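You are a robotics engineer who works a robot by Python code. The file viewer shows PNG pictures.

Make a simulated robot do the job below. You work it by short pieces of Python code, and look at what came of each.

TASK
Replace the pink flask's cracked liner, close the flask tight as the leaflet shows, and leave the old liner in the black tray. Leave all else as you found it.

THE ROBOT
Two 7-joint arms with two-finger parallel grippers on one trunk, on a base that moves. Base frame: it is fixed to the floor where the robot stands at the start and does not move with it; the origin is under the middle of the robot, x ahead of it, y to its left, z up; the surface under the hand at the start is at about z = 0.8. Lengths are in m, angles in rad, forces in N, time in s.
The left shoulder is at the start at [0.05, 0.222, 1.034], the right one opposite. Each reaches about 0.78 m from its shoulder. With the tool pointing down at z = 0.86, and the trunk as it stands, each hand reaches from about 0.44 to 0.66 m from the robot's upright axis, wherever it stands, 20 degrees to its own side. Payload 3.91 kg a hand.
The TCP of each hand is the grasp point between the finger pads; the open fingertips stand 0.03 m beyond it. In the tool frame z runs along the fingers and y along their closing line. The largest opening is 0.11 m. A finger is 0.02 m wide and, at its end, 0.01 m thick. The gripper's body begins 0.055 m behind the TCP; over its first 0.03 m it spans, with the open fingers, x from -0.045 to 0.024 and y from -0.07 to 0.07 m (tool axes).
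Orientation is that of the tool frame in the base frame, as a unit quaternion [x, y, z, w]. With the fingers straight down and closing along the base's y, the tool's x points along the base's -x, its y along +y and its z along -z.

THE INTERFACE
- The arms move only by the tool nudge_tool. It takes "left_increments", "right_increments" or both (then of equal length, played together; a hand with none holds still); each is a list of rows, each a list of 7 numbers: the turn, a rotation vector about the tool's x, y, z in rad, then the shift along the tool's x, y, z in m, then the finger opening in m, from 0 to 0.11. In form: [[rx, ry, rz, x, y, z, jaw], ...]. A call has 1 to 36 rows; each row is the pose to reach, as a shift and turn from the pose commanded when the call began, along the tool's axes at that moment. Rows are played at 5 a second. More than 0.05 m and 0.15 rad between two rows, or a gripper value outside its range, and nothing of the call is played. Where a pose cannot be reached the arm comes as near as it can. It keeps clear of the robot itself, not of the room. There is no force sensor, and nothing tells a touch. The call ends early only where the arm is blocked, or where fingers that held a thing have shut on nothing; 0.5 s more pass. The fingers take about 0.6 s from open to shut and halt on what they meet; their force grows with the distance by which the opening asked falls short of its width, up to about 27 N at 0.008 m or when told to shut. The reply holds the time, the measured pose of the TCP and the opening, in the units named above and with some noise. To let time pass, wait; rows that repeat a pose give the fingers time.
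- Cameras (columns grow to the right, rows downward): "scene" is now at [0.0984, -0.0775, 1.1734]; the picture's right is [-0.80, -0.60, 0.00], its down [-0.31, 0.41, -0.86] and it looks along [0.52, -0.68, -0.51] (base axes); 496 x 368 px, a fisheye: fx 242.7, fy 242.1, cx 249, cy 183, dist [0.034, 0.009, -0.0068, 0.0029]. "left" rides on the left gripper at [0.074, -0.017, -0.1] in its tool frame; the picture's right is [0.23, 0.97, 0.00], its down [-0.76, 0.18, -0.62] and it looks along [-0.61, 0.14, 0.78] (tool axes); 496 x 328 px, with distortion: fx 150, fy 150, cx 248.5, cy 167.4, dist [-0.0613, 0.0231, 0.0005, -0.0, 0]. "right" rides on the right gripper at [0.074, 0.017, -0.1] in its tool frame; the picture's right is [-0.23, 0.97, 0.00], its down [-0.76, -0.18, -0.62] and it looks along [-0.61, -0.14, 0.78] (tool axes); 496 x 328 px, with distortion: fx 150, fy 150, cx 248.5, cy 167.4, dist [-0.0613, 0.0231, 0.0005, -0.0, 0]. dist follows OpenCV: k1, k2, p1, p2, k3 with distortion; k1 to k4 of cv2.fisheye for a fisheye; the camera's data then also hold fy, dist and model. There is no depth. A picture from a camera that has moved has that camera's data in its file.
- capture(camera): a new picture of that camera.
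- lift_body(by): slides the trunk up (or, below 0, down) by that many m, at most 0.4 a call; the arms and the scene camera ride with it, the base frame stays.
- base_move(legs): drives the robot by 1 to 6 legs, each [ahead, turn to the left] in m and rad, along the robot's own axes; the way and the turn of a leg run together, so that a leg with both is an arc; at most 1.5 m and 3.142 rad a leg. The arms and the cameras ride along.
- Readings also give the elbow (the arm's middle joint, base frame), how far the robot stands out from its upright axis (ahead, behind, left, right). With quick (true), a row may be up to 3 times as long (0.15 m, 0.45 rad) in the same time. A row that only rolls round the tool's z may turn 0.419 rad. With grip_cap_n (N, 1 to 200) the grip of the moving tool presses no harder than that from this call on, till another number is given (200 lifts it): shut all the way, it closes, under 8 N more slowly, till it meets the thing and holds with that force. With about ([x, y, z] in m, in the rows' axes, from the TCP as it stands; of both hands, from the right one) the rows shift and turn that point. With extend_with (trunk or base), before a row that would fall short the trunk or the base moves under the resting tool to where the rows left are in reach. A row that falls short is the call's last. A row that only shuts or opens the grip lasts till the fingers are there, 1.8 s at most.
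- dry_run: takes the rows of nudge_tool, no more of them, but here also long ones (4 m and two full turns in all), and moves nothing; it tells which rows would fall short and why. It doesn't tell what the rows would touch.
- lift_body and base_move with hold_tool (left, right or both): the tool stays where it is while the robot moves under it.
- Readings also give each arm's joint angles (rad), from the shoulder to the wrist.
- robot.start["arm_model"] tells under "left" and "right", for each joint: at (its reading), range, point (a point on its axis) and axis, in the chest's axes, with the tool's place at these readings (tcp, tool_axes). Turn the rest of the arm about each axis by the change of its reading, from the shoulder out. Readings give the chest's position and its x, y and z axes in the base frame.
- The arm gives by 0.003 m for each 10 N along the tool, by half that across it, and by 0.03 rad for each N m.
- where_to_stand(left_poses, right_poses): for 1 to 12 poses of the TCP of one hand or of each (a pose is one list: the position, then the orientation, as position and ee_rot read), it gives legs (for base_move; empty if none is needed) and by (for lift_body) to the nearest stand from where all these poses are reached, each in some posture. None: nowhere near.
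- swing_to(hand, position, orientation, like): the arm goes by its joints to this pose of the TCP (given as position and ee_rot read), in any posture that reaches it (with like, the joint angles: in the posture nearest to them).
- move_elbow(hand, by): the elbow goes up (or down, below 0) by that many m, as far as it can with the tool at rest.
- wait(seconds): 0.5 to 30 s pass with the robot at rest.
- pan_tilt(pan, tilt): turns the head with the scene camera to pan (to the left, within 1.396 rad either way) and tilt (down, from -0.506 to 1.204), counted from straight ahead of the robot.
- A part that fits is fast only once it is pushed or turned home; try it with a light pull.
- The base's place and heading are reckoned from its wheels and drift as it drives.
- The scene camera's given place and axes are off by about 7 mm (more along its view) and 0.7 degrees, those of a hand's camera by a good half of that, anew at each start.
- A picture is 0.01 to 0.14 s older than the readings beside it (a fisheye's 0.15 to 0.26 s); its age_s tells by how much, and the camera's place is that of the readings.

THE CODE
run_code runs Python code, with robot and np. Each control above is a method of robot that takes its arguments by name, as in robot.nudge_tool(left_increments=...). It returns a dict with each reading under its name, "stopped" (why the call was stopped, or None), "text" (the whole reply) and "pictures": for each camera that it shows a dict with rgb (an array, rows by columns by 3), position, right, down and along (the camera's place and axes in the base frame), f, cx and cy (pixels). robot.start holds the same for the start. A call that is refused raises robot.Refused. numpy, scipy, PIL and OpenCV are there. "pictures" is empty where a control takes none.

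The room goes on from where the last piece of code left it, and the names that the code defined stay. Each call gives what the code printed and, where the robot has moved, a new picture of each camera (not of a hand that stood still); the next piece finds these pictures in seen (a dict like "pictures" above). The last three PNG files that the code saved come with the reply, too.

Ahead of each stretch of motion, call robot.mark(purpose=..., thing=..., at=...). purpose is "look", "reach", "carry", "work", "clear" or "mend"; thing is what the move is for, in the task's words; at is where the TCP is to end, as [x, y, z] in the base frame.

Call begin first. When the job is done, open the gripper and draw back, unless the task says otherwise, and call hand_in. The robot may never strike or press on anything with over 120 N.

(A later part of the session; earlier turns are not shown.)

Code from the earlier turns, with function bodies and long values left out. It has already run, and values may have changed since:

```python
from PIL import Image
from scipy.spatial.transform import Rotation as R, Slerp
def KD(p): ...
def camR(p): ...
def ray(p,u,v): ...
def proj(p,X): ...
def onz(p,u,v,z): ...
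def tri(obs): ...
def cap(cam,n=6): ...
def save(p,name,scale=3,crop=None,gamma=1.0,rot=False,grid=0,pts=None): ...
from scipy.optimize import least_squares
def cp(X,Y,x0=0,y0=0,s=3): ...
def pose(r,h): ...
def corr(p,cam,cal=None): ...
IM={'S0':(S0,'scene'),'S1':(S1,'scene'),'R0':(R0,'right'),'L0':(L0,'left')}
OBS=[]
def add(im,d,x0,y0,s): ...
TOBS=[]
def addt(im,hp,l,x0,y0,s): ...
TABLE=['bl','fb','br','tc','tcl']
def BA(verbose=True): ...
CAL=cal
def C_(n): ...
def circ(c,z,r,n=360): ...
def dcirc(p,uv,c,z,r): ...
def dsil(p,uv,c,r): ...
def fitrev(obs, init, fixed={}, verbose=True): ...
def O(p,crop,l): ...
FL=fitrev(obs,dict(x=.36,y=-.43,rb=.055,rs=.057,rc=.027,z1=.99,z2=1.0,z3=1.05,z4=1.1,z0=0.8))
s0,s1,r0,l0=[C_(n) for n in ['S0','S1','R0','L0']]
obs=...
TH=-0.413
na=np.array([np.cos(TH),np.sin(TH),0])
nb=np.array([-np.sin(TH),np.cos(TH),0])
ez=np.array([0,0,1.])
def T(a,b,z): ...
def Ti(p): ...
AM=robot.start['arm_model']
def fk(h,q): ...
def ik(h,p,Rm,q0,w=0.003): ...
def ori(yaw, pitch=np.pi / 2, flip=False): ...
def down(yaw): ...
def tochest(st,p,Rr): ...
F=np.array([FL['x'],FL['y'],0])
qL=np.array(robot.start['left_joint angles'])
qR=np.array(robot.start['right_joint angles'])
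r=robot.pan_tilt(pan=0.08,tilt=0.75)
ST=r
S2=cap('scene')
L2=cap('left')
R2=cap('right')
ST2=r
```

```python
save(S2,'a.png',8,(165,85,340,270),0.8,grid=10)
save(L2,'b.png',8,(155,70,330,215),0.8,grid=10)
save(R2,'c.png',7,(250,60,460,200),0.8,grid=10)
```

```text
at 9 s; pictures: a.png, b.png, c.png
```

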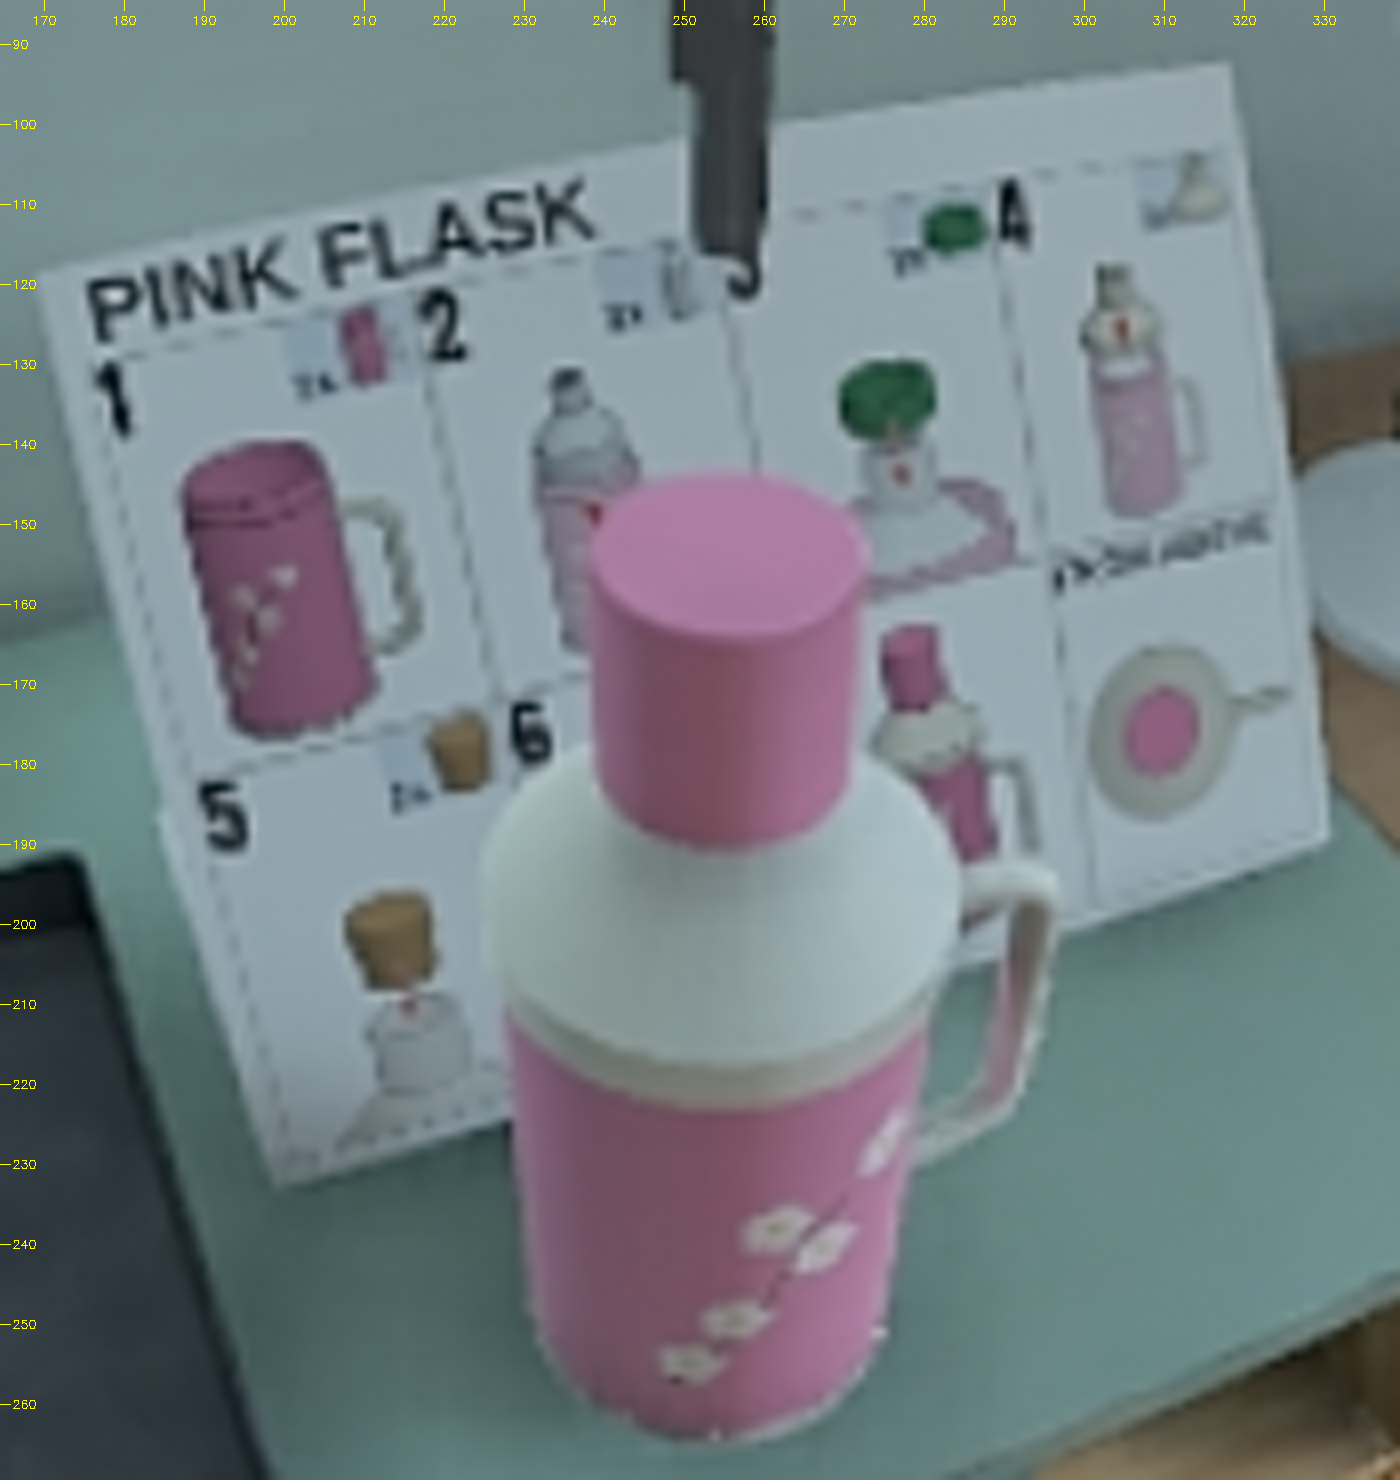

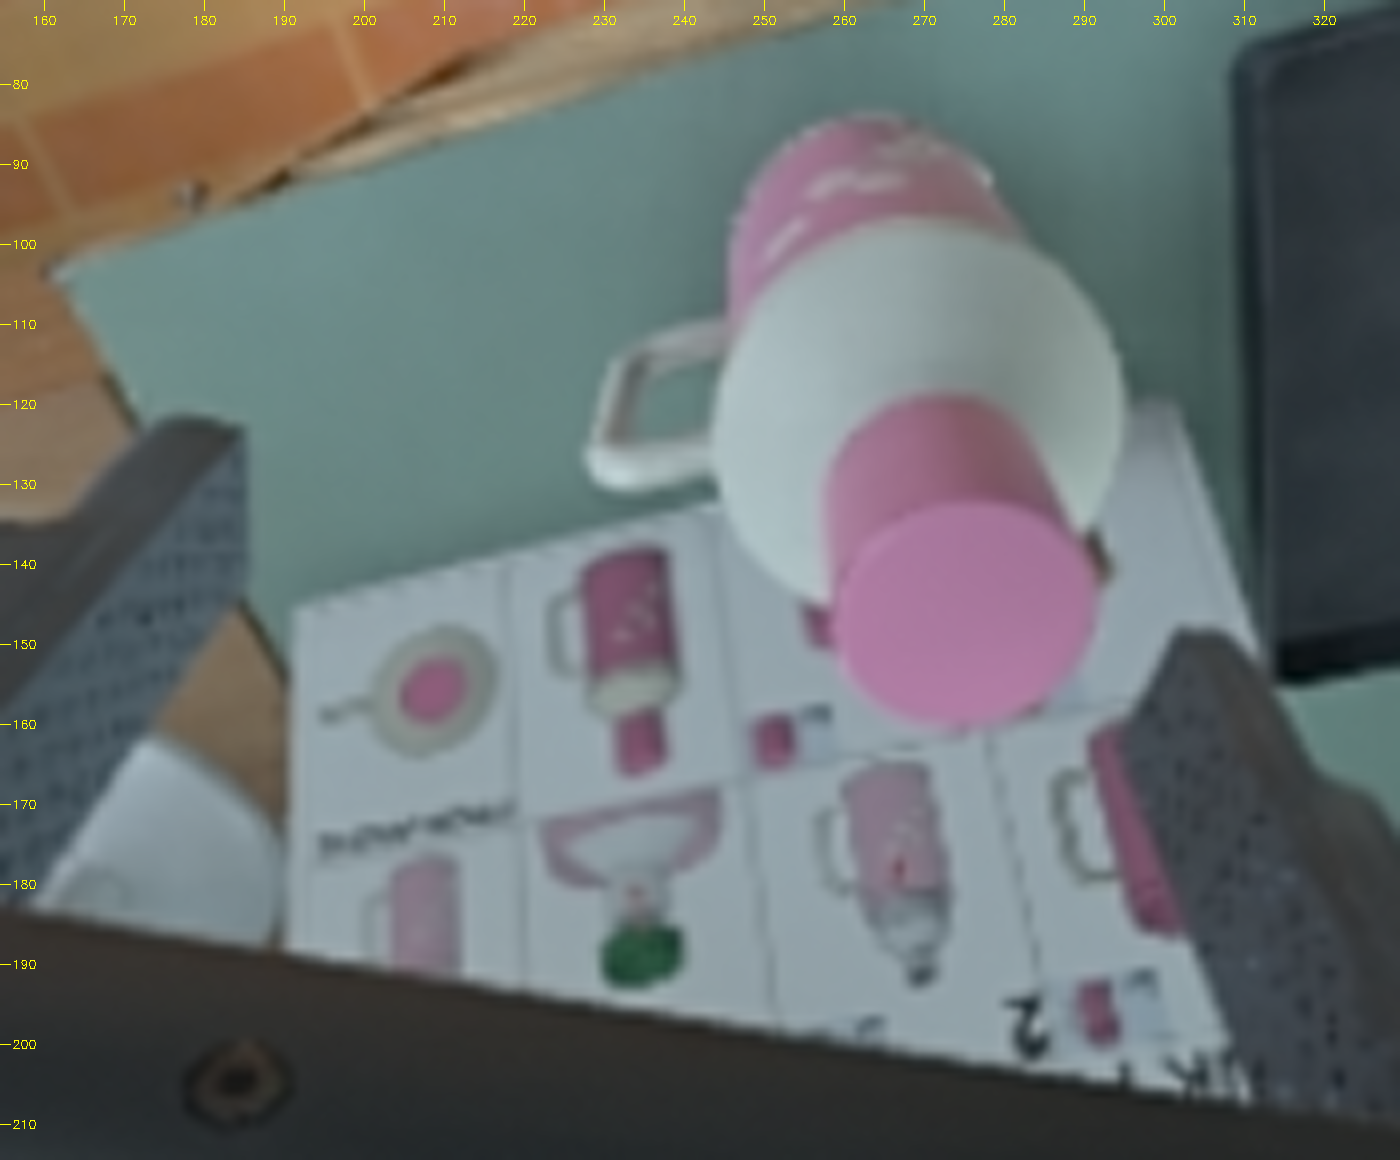

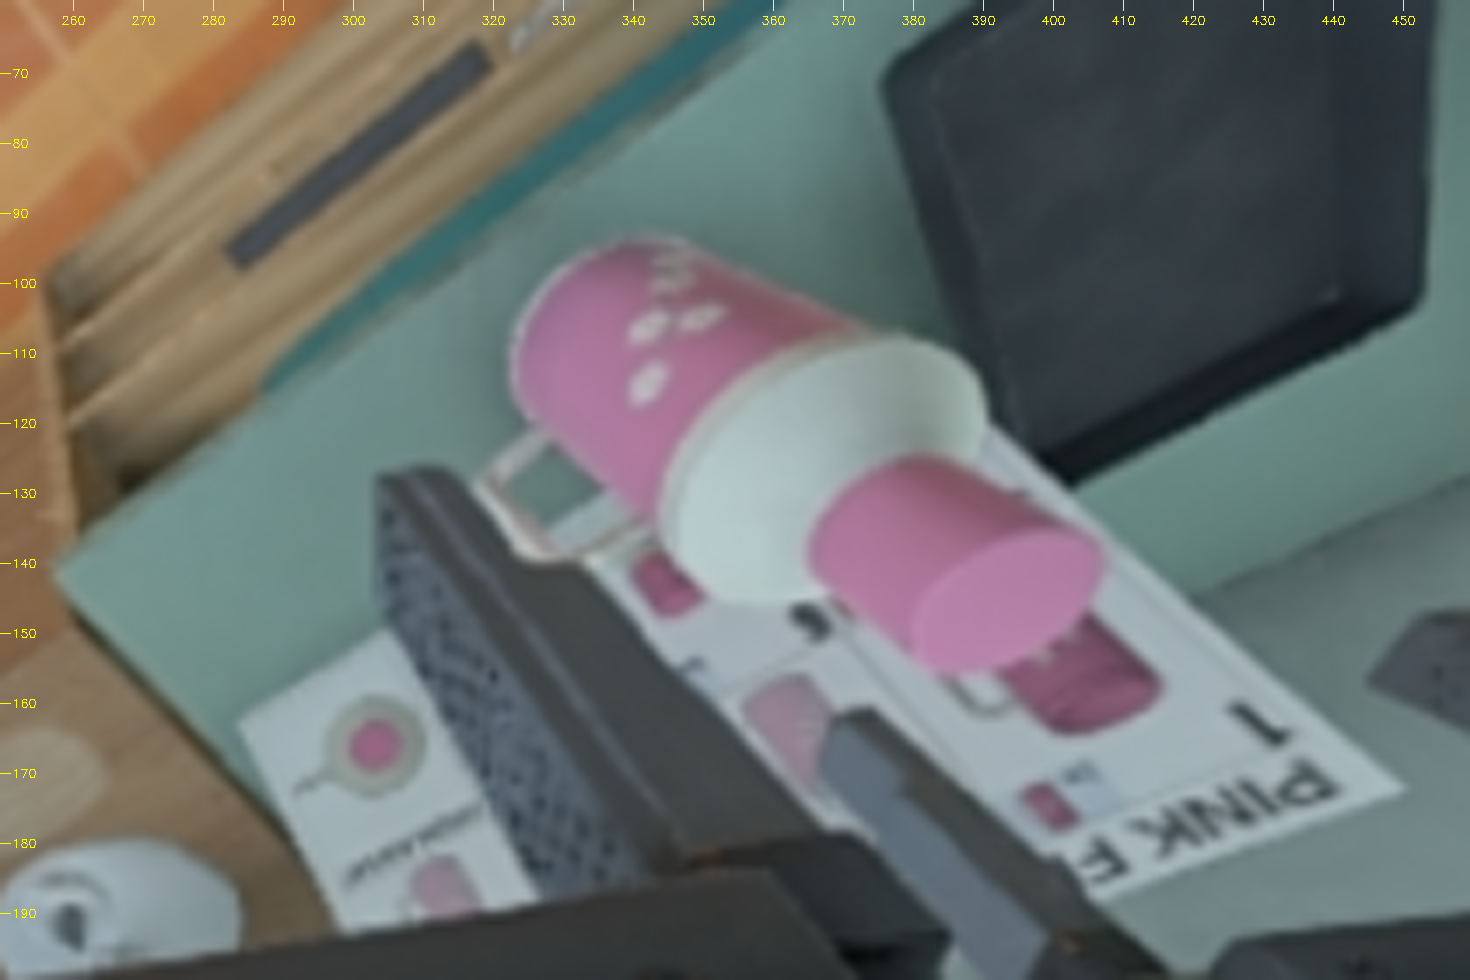

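```python
IM.update(S2=(S2,'scene'),L2=(L2,'left'),R2=(R2,'right'))
OLD={'S0','S1','R0','L0'}
OBS=[o for o in OBS if o[1] not in('yfr','ybr')]
add('S2',dict(bl=(277,1190),tl=(33,272),tr=(1228,61),br=(1332,837),f1=(689,1363),f2=(734,1320),f3=(778,1229),f4=(822,1247),a5=(410,1005),a4=(1122,328),dot=(1161,731),a2=(596,516),ci=(460,751),a3=(901,472),i1=(363,346),gr=(886,399),fb=(158,820)),165,85,8)
add('S2',dict(tc=(1113,682)),0,0,3)
add('S1',dict(i1=(1005,250)),300,110,7)
add('L2',dict(bl=(1172,398),br=(293,607),dot=(433,690),a2=(899,868),a3=(636,896),gr=(643,955),i1=(1098,1014),tc=(53,274)),155,70,8)
add('R2',dict(br=(236,722),tl=(1413,789),dot=(375,746),i1=(1048,806),tc=(52,574),f3=(700,318),f4=(650,328)),250,60,7)
Lp2=pose(ST2,'left')
addt('S2',Lp2,[(3,(815,128)),(2,(878,133)),(1,(1026,149)),(0,(1085,157)),((.01,.06,.03),(768,353)),((.01,-.06,.03),(1062,377))],0,0,3)
DR=np.zeros(3)
def drift(p,d):
    Q=R.from_euler('z',d[2]); q=dict(p); q['position']=Q.apply(p['position'])+[d[0],d[1],0]
    for k in ['right','down','along']: q[k]=Q.apply(p[k])
    return q
def C_(n): 
    p=corr(*IM[n]); return drift(p,DR) if n in OLD else p
def BA(verbose=True):
    names=sorted({k for _,k,_ in OBS})
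    X0={k:tri([(C_(i),*uv) for i,kk,uv in OBS if kk==k])[0] for k in names}
    x0=np.r_[CAL['scene'],CAL['left'],CAL['right'],0.024,0.025,0.045,-0.065,0,0.8,DR,np.concatenate([X0[k] for k in names])]
    def un(x):
        cal={'scene':x[:6],'left':x[6:12],'right':x[12:18]}; s=x[18:23]
        scr=[np.array([s[0],y+s[4],s[3]]) for y in (-s[2],-s[1],s[1],s[2])]
        return cal,scr,x[23],x[24:27],{k:x[27+3*i:30+3*i] for i,k in enumerate(names)}
    def f(x):
        cal,scr,zt,dr,X=un(x); C={i:corr(p,c,cal) for i,(p,c) in IM.items()}; res=[]
        Cd={i:drift(p,dr) if i in OLD else p for i,p in C.items()}
        for i,k,uv in OBS: res+=list((proj(Cd[i],X[k])[0]-uv)/0.4)
        for i,hp,k,uv in TOBS:
            t=scr[k] if isinstance(k,int) else np.array(k)
            res+=list((proj(C[i],hp[0]+hp[1].apply(t))[0]-uv)/(0.7 if isinstance(k,int) else 1.2))
        res+=list(x[:6]/[.006,.006,.009,.012,.012,.012])+list(x[6:18]/np.tile([.004]*3+[.007]*3,2))+list(dr/[.01,.01,.03])
        res+=[(X[k][2]-zt)/0.0015 for k in TABLE if k in X]+[x[22]/0.001]
        return np.array(res)
    s=least_squares(f,x0,loss='soft_l1',x_scale=0.01); cal,scr,zt,dr,X=un(s.x)
    cov=np.linalg.inv(s.jac.T@s.jac)
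    if verbose:
        print('cost',s.cost,len(s.fun),'zt',zt,'+-',cov[23,23]**.5,'screw',s.x[18:23],'drift',dr); print(cal)
        for j,o in enumerate(OBS+TOBS):
            if np.abs(s.fun[2*j:2*j+2]).max()>1.7: print('res',o[0],o[-2],s.fun[2*j:2*j+2])
    return cal,scr,zt,dr,X
CAL,SCR,zt,DR,XP=BA()
for k,v in XP.items(): print(k,v,Ti(v))
def flaskobs():
    obs=O(C_('S0'),(150,70,7),[(None,'rb',[(506,640),(522,900),(530,1040),(901,630),(885,890),(875,1040)]),('z0','rb',[(705,1161),(560,1118),(850,1113)]),
     ('z1','rs',[(705,665),(560,645),(850,642)]),('z2','rs',[(705,607),(489,525),(920,520),(560,584),(850,582)]),(None,'rc',[(593,190),(821,360)]),('z4','rc',[(700,187),(700,140),(591,166)]),('z3','rc',[(712,423)])])
    obs+=O(C_('R0'),(40,60,6),[(None,'rb',[(880,393),(820,470),(1130,480),(1107,590)]),('z0','rb',[(1010,297),(1120,360)]),('z2','rs',[(880,503),(716,610),(1092,670),(1040,765)]),('z1','rs',[(890,480)]),(None,'rc',[(960,800),(932,885)]),('z3','rc',[(940,714)])])
    obs+=O(C_('L0'),(0,0,6),[(None,'rb',[(20,262),(220,293)]),('z0','rb',[(358,215),(330,282),(310,90)])])
    obs+=O(C_('S2'),(165,85,8),[(None,'rb',[(506,1050),(523,1270),(926,1060),(897,1260)]),('z0','rb',[(710,1446)]),('z1','rs',[(720,1109)]),('z2','rs',[(720,1067),(481,890),(961,890)]),('z3','rc',[(725,851)]),('z4','rc',[(730,637),(730,471),(587,552),(871,552)])])
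    obs+=O(C_('L2'),(155,70,8),[('z0','rb',[(870,111)]),('z2','rs',[(712,430),(1127,410),(760,570)]),('z3','rc',[(945,394)]),('z4','rc',[(965,500),(965,728),(831,615),(1098,600)])])
    obs+=O(C_('R2'),(250,60,7),[('z0','rb',[(509,360),(570,262)]),('z2','rs',[(991,410),(770,604),(930,345)]),('z3','rc',[(806,552),(900,456)]),('z4','rc',[(1105,560),(960,673),(1050,645),(960,560)])])
    return obs
FL=fitrev(flaskobs(),FL)
s0,s1,r0,l0,s2,l2,r2=[C_(n) for n in ['S0','S1','R0','L0','S2','L2','R2']]
F=np.array([FL['x'],FL['y'],0])
def handle(ang,ro,ri,w,zl,zh):
    e=np.array([np.cos(ang),np.sin(ang),0]);t=np.cross(ez,e); P=[]
    for s in(-w/2,w/2):
        for rr,dz in((ro,0),(ri,ro-ri)):
            P+=[F+e*rr+t*s+ez*z for z in np.linspace(zl+dz,zh-dz,14)]
            P+=[F+e*x+t*s+ez*z for z in (zl+dz,zh-dz) for x in np.linspace(.056,rr,6)]
    return np.array(P)
def sheet(items,name,H=600):
    ims=[]
    for p,crop,pts in items:
        save(p,'t.png',H/(crop[3]-crop[1]),crop,0.8,pts=None if pts is None else proj(p,pts)); ims.append(np.array(Image.open('t.png'))[:H-1])
    import os; os.remove('t.png'); Image.fromarray(np.hstack(ims)).save(name)
h1=tri([(s0,*cp(975,580,150,70,7)),(r0,*cp(665,548,40,60,6)),(s2,*cp(1038,885,165,85,8)),(l2,*cp(603,462,155,70,8))])
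h2=tri([(s0,*cp(950,865,150,70,7)),(r0,*cp(780,428,40,60,6)),(s2,*cp(997,1105,165,85,8)),(l2,*cp(630,355,155,70,8)),(r2,*cp(485,483,250,60,7))])
for h in(h1,h2): d=h[0]-F; print(h,np.hypot(*d[:2]),np.arctan2(d[1],d[0]))
Hd=handle(-1.97,.106,.097,.02,.828,.958)
sheet([(s0,(265,140,305,210),Hd),(s2,(265,180,305,240),Hd),(r0,(140,120,190,165),Hd)],'a.png',500)
sheet([(l2,(220,100,255,140),Hd),(r2,(310,110,350,150),Hd)],'b.png')
```

```text
cost 43.66700982679889 247 zt 0.7974850406514814 +- 0.0018765861021034953 screw [ 0.0231  0.0252  0.0457 -0.0636 -0.0001] drift [-0.0024  0.0022  0.0279]
{'scene': array([ 0.0048,  0.0046,  0.0014, -0.0162, -0.0092, -0.0096]), 'left': array([ 0.0051,  0.001 ,  0.0034,  0.0071, -0.0029, -0.0038]), 'right': array([ 0.0034, -0.0025, -0.0009, -0.0008, -0.0049, -0.0054])}
res S0 bl [-0.1186  1.8985]
res S0 fb [-0.6041  1.7293]
res S0 tc [ 0.2554 -1.9077]
res S1 fb [0.1109 1.9112]
res S2 fb [-0.6863 -1.9613]
res S2 3 [-1.8049  0.8719]
res S2 2 [-1.9517  0.2504]
res S2 0 [-2.1941  0.5478]
res S2 (0.01, -0.06, 0.03) [-2.3094 -0.46  ]
a2 [ 0.5192 -0.5145  0.9668] [ 0.682  -0.2629  0.9668]
a3 [ 0.4754 -0.6156  0.955 ] [ 0.6825 -0.373   0.955 ]
a4 [ 0.4473 -0.7003  0.9905] [ 0.6908 -0.4618  0.9905]
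a5 [ 0.4903 -0.3996  0.8444] [ 0.6095 -0.1692  0.8444]
bl [ 0.4939 -0.3378  0.7975] [ 0.588  -0.1112  0.7975]
br [ 0.3288 -0.7303  0.7986] [ 0.5942 -0.5369  0.7986]
ci [ 0.5137 -0.4485  0.9099] [ 0.6505 -0.2046  0.9099]
dot [ 0.3854 -0.671   0.8584] [ 0.6223 -0.4599  0.8584]
f1 [ 0.3325 -0.3689  0.8474] [ 0.4526 -0.2044  0.8474]
f2 [ 0.3235 -0.3768  0.872 ] [ 0.4475 -0.2152  0.872 ]
f3 [ 0.3184 -0.3855  0.9142] [ 0.4464 -0.2253  0.9142]
f4 [ 0.3134 -0.3986  0.8958] [ 0.447  -0.2393  0.8958]
fb [ 0.6716 -0.4113  0.7977] [ 0.7802 -0.1072  0.7977]
gr [ 0.4872 -0.6196  0.9773] [ 0.6949 -0.3719  0.9773]
i1 [ 0.575  -0.4712  1.0251] [ 0.7158 -0.2008  1.0251]
tc [ 0.1606 -0.6857  0.7952] [ 0.4223 -0.5636  0.7952]
tcl [0.6452 0.5171 0.7976] [0.3834 0.7326 0.7976]
tl [ 0.6281 -0.3922  1.0652] [ 0.7327 -0.1072  1.0652]
tr [ 0.464  -0.7785  1.0664] [ 0.7375 -0.5268  1.0664]
{'x': 0.3664, 'y': -0.4121, 'rb': 0.0564, 'rs': 0.0589, 'rc': 0.0293, 'z1': 0.973, 'z2': 0.9893, 'z3': 1.0271, 'z4': 1.0873, 'z0': 0.7999} res [-0.1 -0.1  0.2 -0.4  0.1  0.4  0.2 -0.6 -0.7  0.1 -0.5  0.1 -0.  -0.2 -0.1  0.1  0.6 -0.2  0.5 -0.4 -0.3 -0.1 -0.3  0.  -0.4 -0.2  0.3 -0.5  0.
 -0.8  0.3 -0.9  0.4  0.1  0.4  0.5 -0.2 -0.3 -0.1 -0.4  0.2  0.7 -0.5  0.4 -0.2  0.2 -0.1  0.1 -0.1  0.7  0.2  0.1  0.   0.3  0.3 -0.4 -0.   0.1
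  0.1 -0.8  0.8  1.  -0.4 -0.1  0.4 -0.1  0.3 -0.9  0.5  0.3  0.5  0.  -0.   0.6 -0.4 -0.2]
(array([ 0.3285, -0.5006,  0.9485]), [array([0.4, 0.6]), array([-0.4,  0.1]), array([ 0.4, -0.6]), array([ 0.9, -0.1])]) 0.09624666406877792 -1.9746698645479204
(array([ 0.3296, -0.5026,  0.8441]), [array([ 0.2, -1.1]), array([ 0.6, -0.8]), array([-0.1, -0.1]), array([0.5, 0.6]), array([-0.6, -0.3])]) 0.09766444444660687 -1.9562906076591555
at 9 s; pictures: a.png, b.png
```

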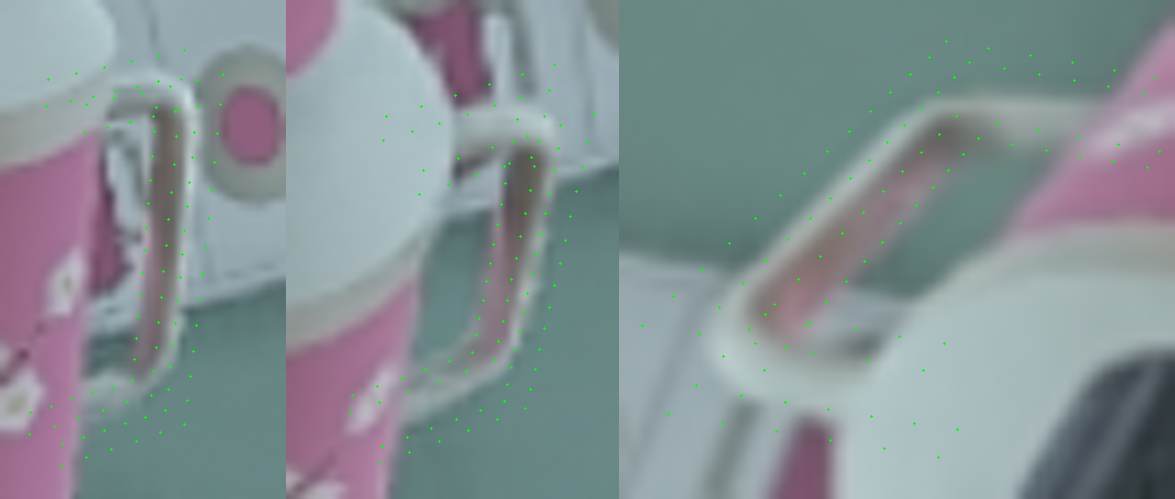

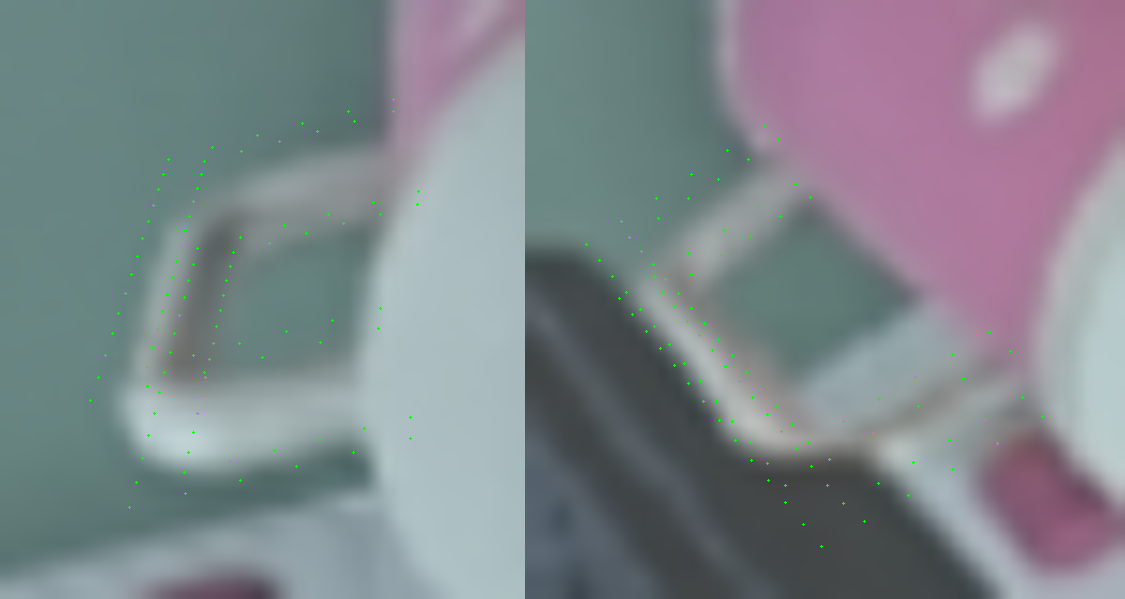

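```python
TH=-0.385
na=np.array([np.cos(TH),np.sin(TH),0]);nb=np.array([-np.sin(TH),np.cos(TH),0])
ZT=0.80
CMD={'left':[np.array(ST['left_position']),down(-0.8816),0.11],'right':[np.array(ST['right_position']),down(-0.8816),0.11]}
def plan(h,wps,acc=0.018,wmax=0.135):
    # wps: dict(p,R,jaw,v,blend); smooth path through them
    P=[CMD[h][0]];Rs=[CMD[h][1]];J=[CMD[h][2]];V=[];B=[0]
    for w in wps:
        P.append(np.array(w.get('p',P[-1]),float));Rs.append(w.get('R',Rs[-1]));J.append(w.get('jaw',J[-1]));V.append(w.get('v',0.044));B.append(w.get('blend',0.0))
    n=len(wps);N=200;ts=np.linspace(0,n,n*N+1);P=np.array(P);L=np.linalg.norm(np.diff(P,axis=0),axis=1)
    pos=np.array([np.interp(ts,range(n+1),P[:,k]) for k in range(3)]).T
    for i in range(1,n):
        b=min(B[i],L[i-1]*.5,L[i]*.5)
        if b>1e-4:
            t0=i-b/L[i-1];t1=i+b/L[i];m=(ts>t0)&(ts<t1);u=np.interp(ts[m],[t0,i,t1],[0,.5,1])[:,None]
            A=P[i]+(P[i-1]-P[i])*b/L[i-1];Cc=P[i]+(P[i+1]-P[i])*b/L[i];pos[m]=(1-u)**2*A+2*u*(1-u)*P[i]+u**2*Cc
    sl=Slerp(range(n+1),R.concatenate(Rs));rot=sl(ts)
    dp=np.linalg.norm(np.diff(pos,axis=0),axis=1);dr=(rot[:-1].inv()*rot[1:]).magnitude()
    ds=np.maximum(np.maximum(dp,dr*0.044/wmax),1e-7)
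    vseg=np.minimum(np.repeat(V,N)*ds/np.maximum(dp,1e-9),0.044);v=np.r_[0,np.minimum(vseg[:-1],vseg[1:]),0]
    for i in range(len(ds)): v[i+1]=min(v[i+1],np.sqrt(v[i]**2+2*acc*ds[i]))
    for i in range(len(ds))[::-1]: v[i]=min(v[i],np.sqrt(v[i+1]**2+2*acc*ds[i]))
    tt=np.r_[0,np.cumsum(2*ds/(v[:-1]+v[1:]))];K=max(1,int(np.ceil(tt[-1])));tk=np.interp(np.arange(1,K+1)/K*tt[-1],tt,ts)
    return [(np.array([np.interp(t,ts,pos[:,k]) for k in range(3)]),sl(min(t,n)),float(np.interp(t,range(n+1),J))) for t in tk]
def torows(h,tr):
    p0,R0_,_=CMD[h]; return [[*map(float,(R0_.inv()*Q).as_rotvec()),*map(float,R0_.inv().apply(p-p0)),float(np.clip(j,0,.11))] for p,Q,j in tr]
def report(r,hs):
    for h in hs:
        p,Q=pose(r,h); print(h,'t',r['clock'],'pos',p,'err mm',np.round((p-CMD[h][0])*1e3,1),'rot err',np.round((Q*CMD[h][1].inv()).as_rotvec(),3),'w',r[h+'_width'],'q',r[h+'_joint angles'],'chest z',r['chest position'][2])
def play(left=None,right=None,quiet=False,**kw):
    global ST
    trs={h:list(t) for h,t in (('left',left),('right',right)) if t}; n=max(map(len,trs.values()))
    for h in trs: trs[h]+= [trs[h][-1]]*(n-len(trs[h]))
    for i in range(0,n,36):
        r=robot.nudge_tool(**{h+'_increments':torows(h,t[i:i+36]) for h,t in trs.items()},**kw); ST=r
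        for h,t in trs.items(): CMD[h]=list(t[i:i+36][-1])
        if r['stopped']:
            print('STOPPED',r['text']); report(r,trs); raise RuntimeError('stopped')
    extra=[l for l in r['text'].split('\n') if l.split(':')[0] not in robot.start]
    if extra: print(extra)
    if not quiet: report(r,trs)
    return r
def dry(h,tr):
    idx=np.unique(np.linspace(0,len(tr)-1,min(36,len(tr))).round().astype(int))
    print(len(tr),'rows:',robot.dry_run(**{h+'_increments':torows(h,[tr[i] for i in idx])})['text'])
def grip(h,j,**kw): return play(**{h:[(CMD[h][0],CMD[h][1],j)]},**kw)
def stand(): return (ST['chest position'][0],ST['chest position'][1],np.arctan2(ST['chest axes'][0][1],ST['chest axes'][0][0]),ST['chest position'][2])
def toworld(p): st=stand(); return R.from_euler('z',st[2]).apply(p)+[st[0],st[1],st[3]]
HA=-1.96; he=np.array([np.cos(HA),np.sin(HA),0])
RH=ori(HA+np.pi/2,0.15); zH=RH.apply([0,0,1])
PH=F+he*0.098+ez*0.91-zH*0.011
pre=PH-zH*0.11
qR=np.array(ST['right_joint angles'])
q,e=ik('right',*tochest(stand(),pre,RH),np.array([-0.03,0.57,-0.54,1.94,-0.30,-0.38,-2.34]));print(q,e); qpre=q
for s in np.linspace(0,1,11):
    a,b,pts=fk('right',qR+(q-qR)*s); print(Ti(toworld(a)),Ti(toworld(pts[3])))
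print(ik('right',*tochest(stand(),PH,RH),q),Ti(F),Ti(PH))
```

```text
[-0.2984  0.5964 -0.455   2.161  -0.405  -0.2432 -2.365 ] 2.9866464084680565e-05
[ 0.1951 -0.4387  1.2898] [-0.0737 -0.4886  1.3874]
[ 0.2225 -0.4429  1.2492] [-0.0812 -0.5127  1.3455]
[ 0.2499 -0.4425  1.2141] [-0.088  -0.5294  1.3001]
[ 0.2765 -0.4408  1.1833] [-0.0938 -0.5381  1.2522]
[ 0.3013 -0.4396  1.1541] [-0.0988 -0.5384  1.2035]
[ 0.3234 -0.4387  1.1238] [-0.1027 -0.5304  1.1552]
[ 0.3421 -0.4362  1.0897] [-0.1053 -0.5142  1.1089]
[ 0.3566 -0.4287  1.0511] [-0.1065 -0.4904  1.0659]
[ 0.3667 -0.4124  1.0089] [-0.106  -0.4597  1.0274]
[ 0.3725 -0.384   0.9664] [-0.1037 -0.423   0.9945]
[ 0.3743 -0.3418  0.9281] [-0.0992 -0.3816  0.9681]
(array([ 0.0945,  0.4282, -0.6391,  1.8247, -0.3288, -0.2846, -2.405 ]), np.float64(3.397918197494433e-05)) [ 0.4943 -0.2443  0.    ] [ 0.483  -0.3423  0.9116]
at 9 s; pictures: none, as the robot has not moved
```

```python
pre=PH-zH*0.14
q,e=ik('right',*tochest(stand(),pre,RH),qpre)
robot.mark(purpose='reach',thing="pink flask's handle",at=PH.tolist())
r=robot.swing_to(hand='right',position=pre.tolist(),orientation=RH.as_quat().tolist(),like=q.tolist()); ST=r
CMD['right']=[pre,RH,0.11]; print(r['stopped']); report(r,['left','right'])
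assert not r['stopped'] and np.linalg.norm(np.array(r['right_position'])-pre)<0.005
R3=cap('right');IM['R3']=(R3,'right');r3=C_('R3')
Hd=handle(HA,.102,.094,.016,.837,.955)
def flaskpts(c=None):
    c=F if c is None else c
    return np.vstack([circ(c,FL[z],FL[rr],48) for z,rr in(('z0','rb'),('z1','rs'),('z3','rc'),('z4','rc'))])
save(R3,'a.png',3,None,0.8,grid=20,pts=proj(r3,np.vstack([Hd,flaskpts()])))
```

```text
Traceback (most recent call last):
  File "code13", line 5, in <module>
    r=robot.swing_to(hand='right',position=pre.tolist(),orientation=RH.as_quat().tolist(),like=q.tolist()); ST=r
Refused: it found no way there; nothing moved
at 9 s; pictures: scene
```

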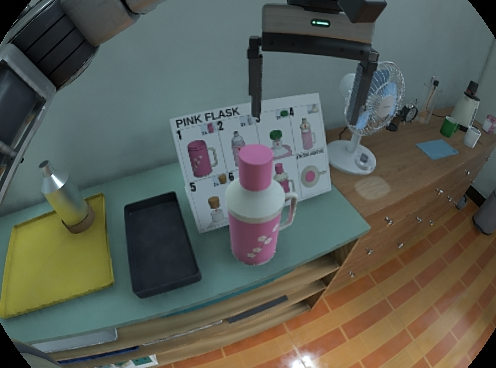

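```python
print(q,e)
def jpath(h,q0,q1,n=8):
    out=[];Q=R.from_euler('z',stand()[2])
    for s in np.linspace(0,1,n+1)[1:]:
        a,b,_=fk(h,q0+(q1-q0)*s); out.append(dict(p=toworld(a),R=Q*R.from_matrix(b),blend=0.05))
    return out
w=jpath('right',qR,q)
for i,x in enumerate(w): x['jaw']=0.11-(0.11-0.04)*(i+1)/len(w)
w[-1].update(p=pre,R=RH)
w.append(dict(p=PH-zH*0.07,v=0.03))
trR=plan('right',w); dry('right',trR)
trR2=plan('right',w+[dict(p=PH)]); dry('right',trR2)
```

```text
[-0.436   0.6194 -0.3731  2.2327 -0.4282 -0.1989 -2.3595] 1.3493786678337794e-05
27 rows: every row is in reach
29 rows: every row is in reach
at 9 s; pictures: scene
```

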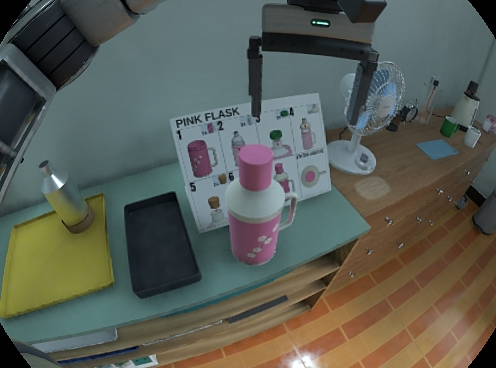

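```python
robot.mark(purpose='reach',thing="pink flask's handle and cup",at=PH.tolist())
YF=-0.88
trL=plan('left',[dict(p=F+ez*1.17,R=down(YF),jaw=0.095,blend=0.03,v=0.012),dict(p=F+ez*1.13,jaw=0.085,v=0.012)])
r=play(left=trL,right=trR); print(r['right_elbow'],r['left_elbow'])
NS=[2]
def snap(cams=('scene','left','right'),n=5):
    NS[0]+=1; out=[]
    for c in cams:
        k=c[0].upper()+str(NS[0]); IM[k]=(cap(c,n),c); out.append(C_(k))
    POSES[NS[0]]=(pose(ST,'left'),pose(ST,'right')); print('snap',NS[0])
    return out
POSES={}
s3,l3,r3=snap()
Hd=handle(HA,.102,.094,.016,.837,.955)
def flaskpts(c=None):
    c=F if c is None else c
    return np.vstack([circ(c,FL[z],FL[rr],48) for z,rr in(('z0','rb'),('z1','rs'),('z3','rc'),('z4','rc'))])
pts=np.vstack([Hd,flaskpts()])
save(r3,'a.png',3,None,0.8,grid=20,pts=proj(r3,pts))
save(l3,'b.png',5,(130,0,400,220),0.8,grid=20,pts=proj(l3,pts))
save(s3,'c.png',5,(180,80,400,320),0.8,grid=20,pts=proj(s3,pts))
```

```text
["left joints allow a turn about the tool's z of: [1.047, -5.411]", "right joints allow a turn about the tool's z of: [2.967, -1.745]"]
left t 15.2 pos [ 0.367  -0.4106  1.132 ] err mm [0.6 1.5 2. ] rot err [-0.002  0.001 -0.003] w 0.0838 q [1.796, 0.276, -1.517, 1.48, -1.363, 1.702, -1.918] chest z 1.2147
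right t 15.2 pos [ 0.2567 -0.4755  0.9204] err mm [ 1.6 -3.1 -1.7] rot err [ 0.003 -0.003 -0.001] w 0.0403 q [-0.145, 0.524, -0.518, 2.037, -0.311, -0.26, -2.452] chest z 1.2147
[-0.1965, -0.3291, 0.9514] [0.4955, -0.159, 1.2798]
snap 3
at 15 s; pictures: scene, right, left, a.png, b.png, c.png
```

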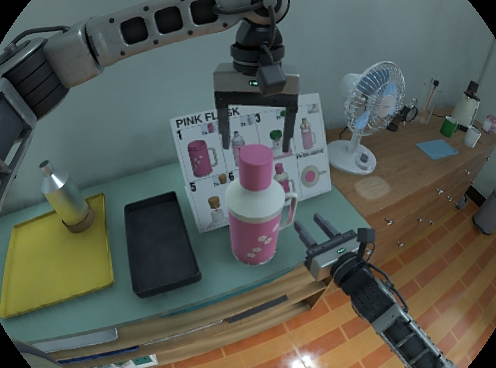

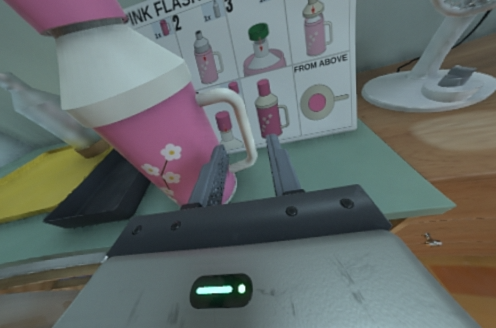

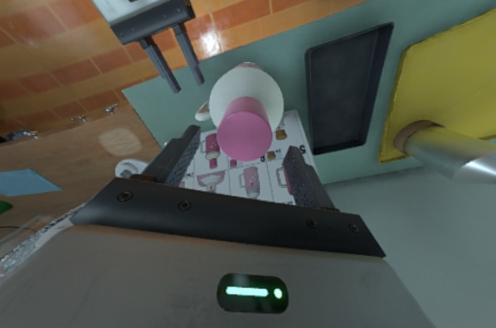

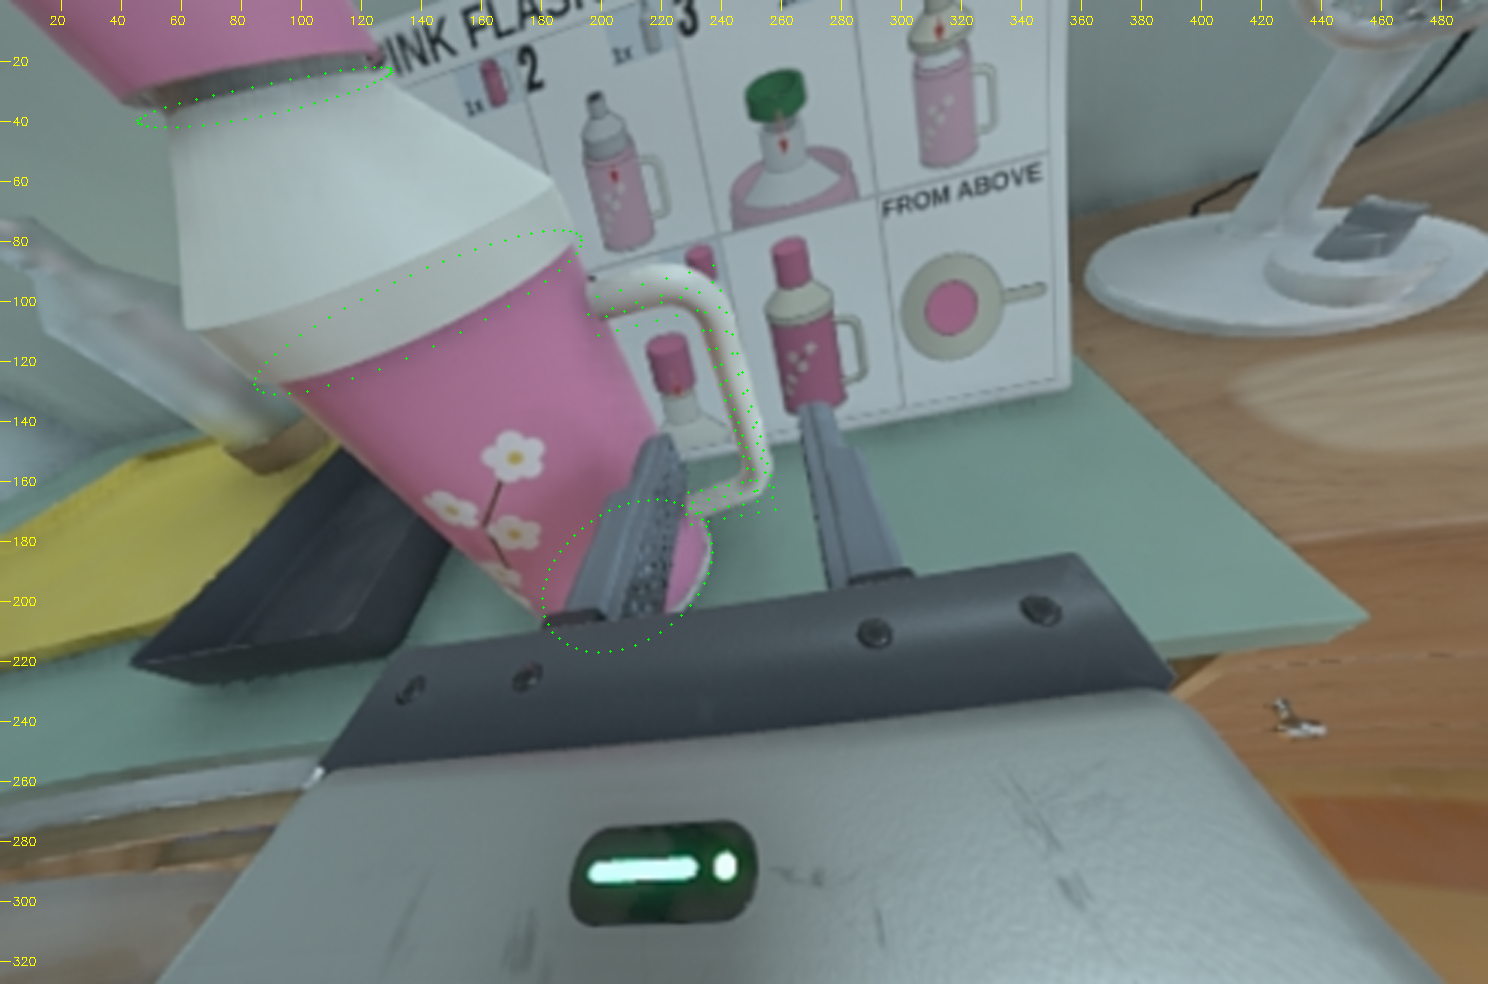

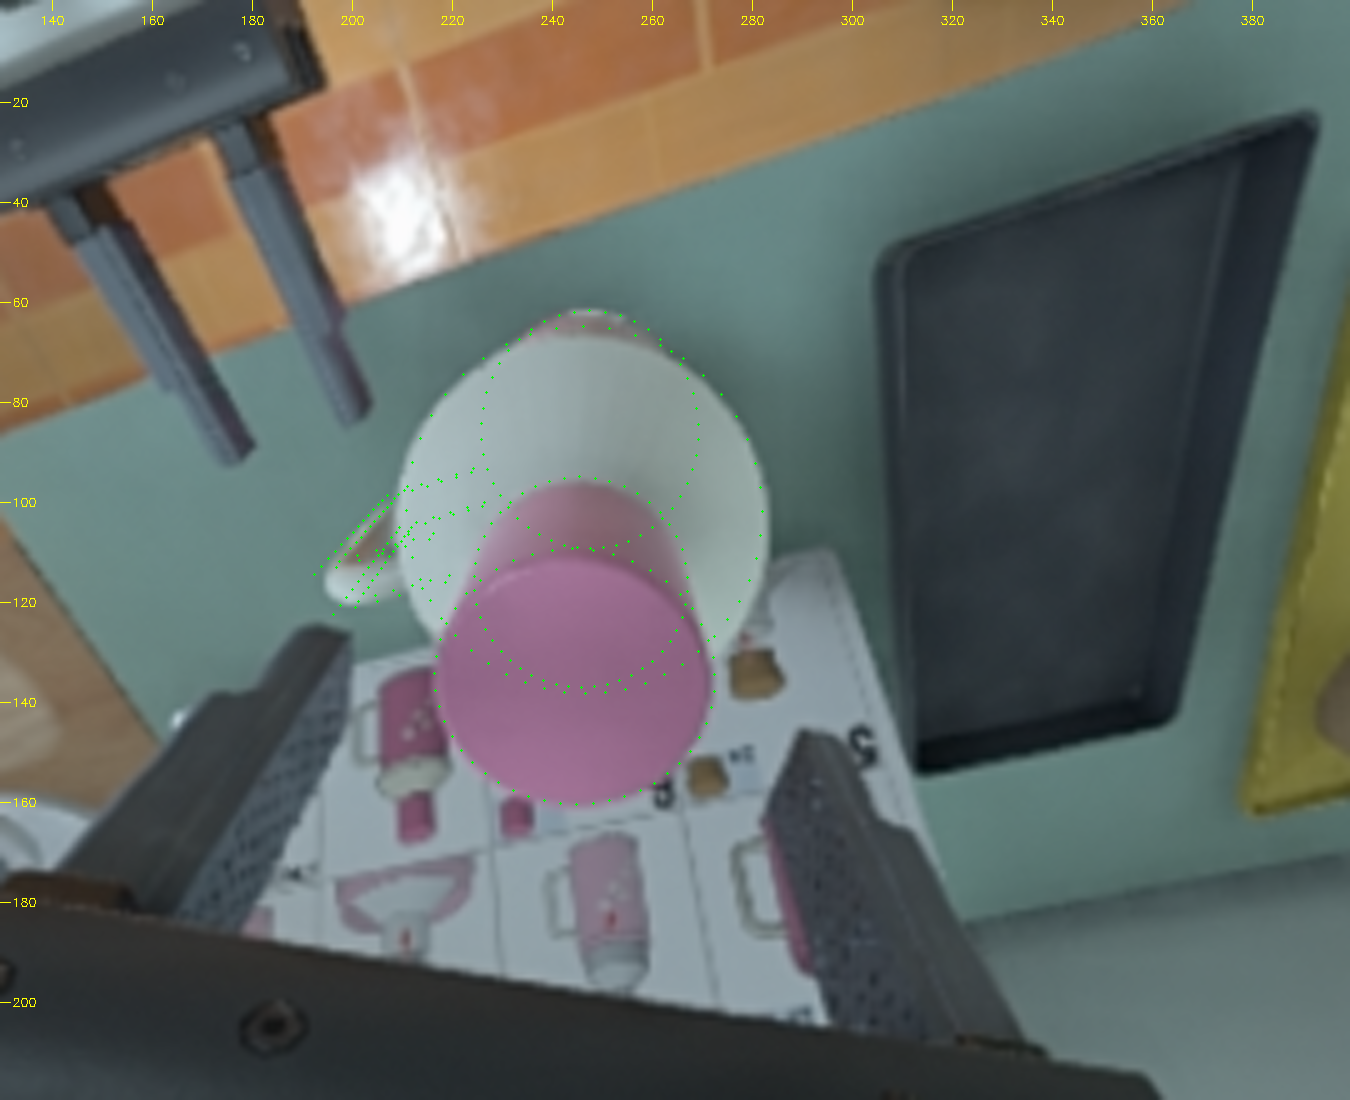

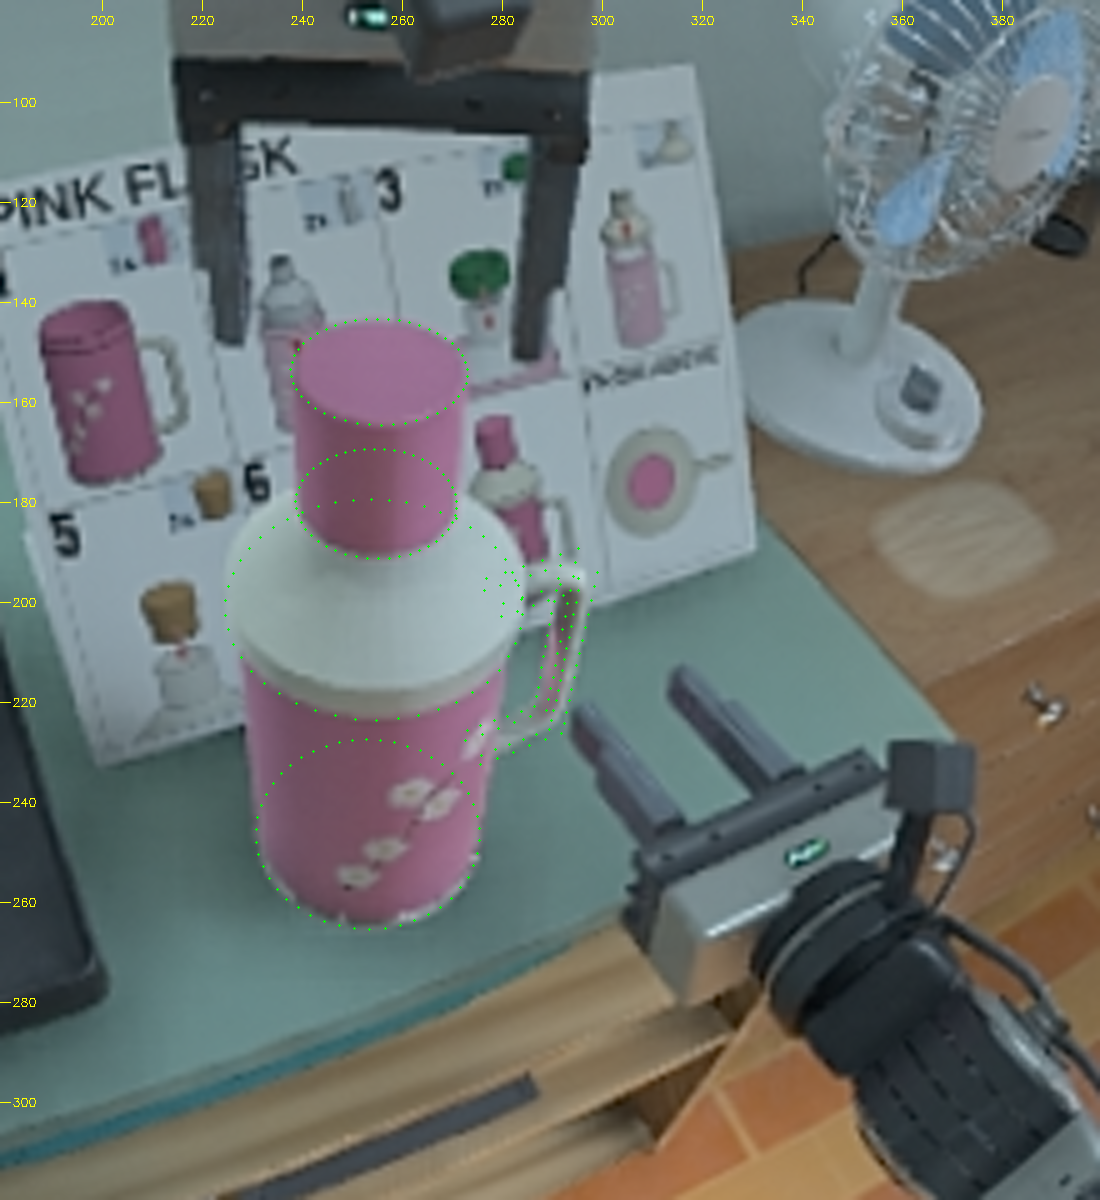

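```python
add('R3',dict(a2=(614,177),a3=(784,145),a4=(938,30),dot=(951,307),i1=(493,83),gr=(776,96),br=(1072,386),tc=(1371,617),f3=(452,510),f4=(514,534),f5=(515,458)),0,0,3)
add('R2',dict(f5=(648,385)),250,60,7); add('R0',dict(f5=(878,430)),40,60,6); add('S2',dict(f5=(885,1146)),165,85,8)
add('L3',dict(a2=(611,920),a3=(406,939),bl=(832,548),ci=(707,778)),130,0,5)
Lp3,Rp3=POSES[3]
addt('L3',Rp3,[(0,(245,50)),(1,(176,82)),(2,(17,147))],130,0,5)
addt('S3',Rp3,[(0,(670,859)),(1,(713,836)),(2,(822,787)),(3,(861,769))],180,80,5)
addt('S3',Lp3,[(3,(205,95)),(1,(473,103)),(0,(548,108)),((.01,.047,.03),(231,346)),((.01,-.047,.03),(527,362))],180,80,5)
CAL,SCR,zt,DR,XP=BA()
s3,l3,r3=[C_(n) for n in['S3','L3','R3']]
obs=flaskobs()+O(r3,(0,0,3),[('z2','rs',[(184,328),(552,182),(380,257)]),('z1','rs',[(270,384),(430,328),(578,240)]),('z3','rc',[(122,103),(250,68),(383,50)]),(None,'rb',[(330,430),(470,555),(620,355)]),(None,'rc',[(50,35),(362,15)])])
obs+=O(l3,(130,0,5),[('z4','rc',[(435,680),(712,680),(575,805),(570,556)]),('z2','rs',[(396,540),(770,525),(580,334)]),('z3','rc',[(582,481)])])
FL=fitrev(obs,FL); F=np.array([FL['x'],FL['y'],0])
# handle edges from R3 on the handle's plane
t=np.cross(ez,he)
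for uv in [(703,335),(741,335),(728,420),(761,420),(670,264),(670,300),(730,483),(730,508)]:
    d=ray(r3,*cp(*uv)); X=r3['position']+d*((F-r3['position'])@t)/(d@t); print(uv,(X-F)@he,X[2])
save(r3,'a.png',7,(140,0,365,160),0.8)
```

```text
cost 65.38210611408206 307 zt 0.800167704068781 +- 0.0015666525467825456 screw [ 0.0226  0.0251  0.0456 -0.065   0.0005] drift [-0.0022  0.0012  0.0282]
{'scene': array([ 0.0036,  0.0031,  0.0012, -0.0167, -0.0073, -0.0101]), 'left': array([ 0.0057,  0.0025,  0.0029,  0.0088, -0.0043, -0.0033]), 'right': array([ 0.0042, -0.0012, -0.0015,  0.0015, -0.0058, -0.0045])}
res S0 bl [-0.6289  1.9003]
res S0 tc [ 1.4429 -2.3452]
res S1 fb [0.0788 2.0272]
res R0 tc [-2.8971 -1.6877]
res S2 fb [-0.7987 -1.9906]
res S1 3 [ 1.8921 -0.2563]
res S1 2 [ 1.7285 -0.02  ]
res L0 (0.01, 0.055, 0.03) [-2.1106 -1.9079]
res R0 (0.01, 0.055, 0.03) [-0.8729 -1.8586]
res R0 (0.01, -0.055, 0.03) [ 0.4707 -1.8549]
res S2 0 [-1.943   0.5819]
res S2 (0.01, -0.06, 0.03) [-1.9556  0.5427]
res L3 2 [1.7475 0.3481]
{'x': 0.3667, 'y': -0.4122, 'rb': 0.056, 'rs': 0.0589, 'rc': 0.0294, 'z1': 0.9753, 'z2': 0.9921, 'z3': 1.0297, 'z4': 1.0888, 'z0': 0.8013} res [ 0.  -0.   0.2 -0.1  0.4  0.7  0.3 -0.5 -0.8 -0.2 -0.7 -0.1 -0.6 -0.1 -0.  -0.4  0.1 -0.3  0.5 -0.4 -0.2 -0.1 -0.9  0.3 -0.1 -0.1  0.5 -0.9 -0.2
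 -1.2  0.7 -1.1  0.8 -0.1  0.4  0.5 -0.7 -0.3 -0.1 -0.3  0.3  0.7 -0.3  0.5 -0.   0.5 -0.3 -0.1 -0.6  0.7  0.4 -0.4  0.   0.4  0.1 -0.2 -0.3  0.2
  0.2 -0.5  0.6  1.  -0.3 -0.   0.3 -0.2  0.  -0.5  0.9  0.2  0.2 -0.3  0.1  0.7 -0.3 -0.2 -0.5  0.1  4.3  0.   1.7 -0.9  0.4 -0.6  1.5 -0.7 -0.6
 -1.6 -0.2  0.5  0.5  0.2 -0.2  1.7  0.4  0.2  0.8  0.7]
(703, 335) 0.0923357896049084 0.9327952370255149
(741, 335) 0.10674816321261156 0.9291819494675242
(728, 420) 0.09139953390638196 0.8909724337558463
(761, 420) 0.10597230318926953 0.8872481023214663
(670, 264) 0.08884110523028545 0.9609048746097311
(670, 300) 0.08453447187261307 0.9489194367962938
(730, 483) 0.08219418266002625 0.8521321375830555
(730, 508) 0.07735930320772869 0.8336461100847792
at 15 s; pictures: a.png
```

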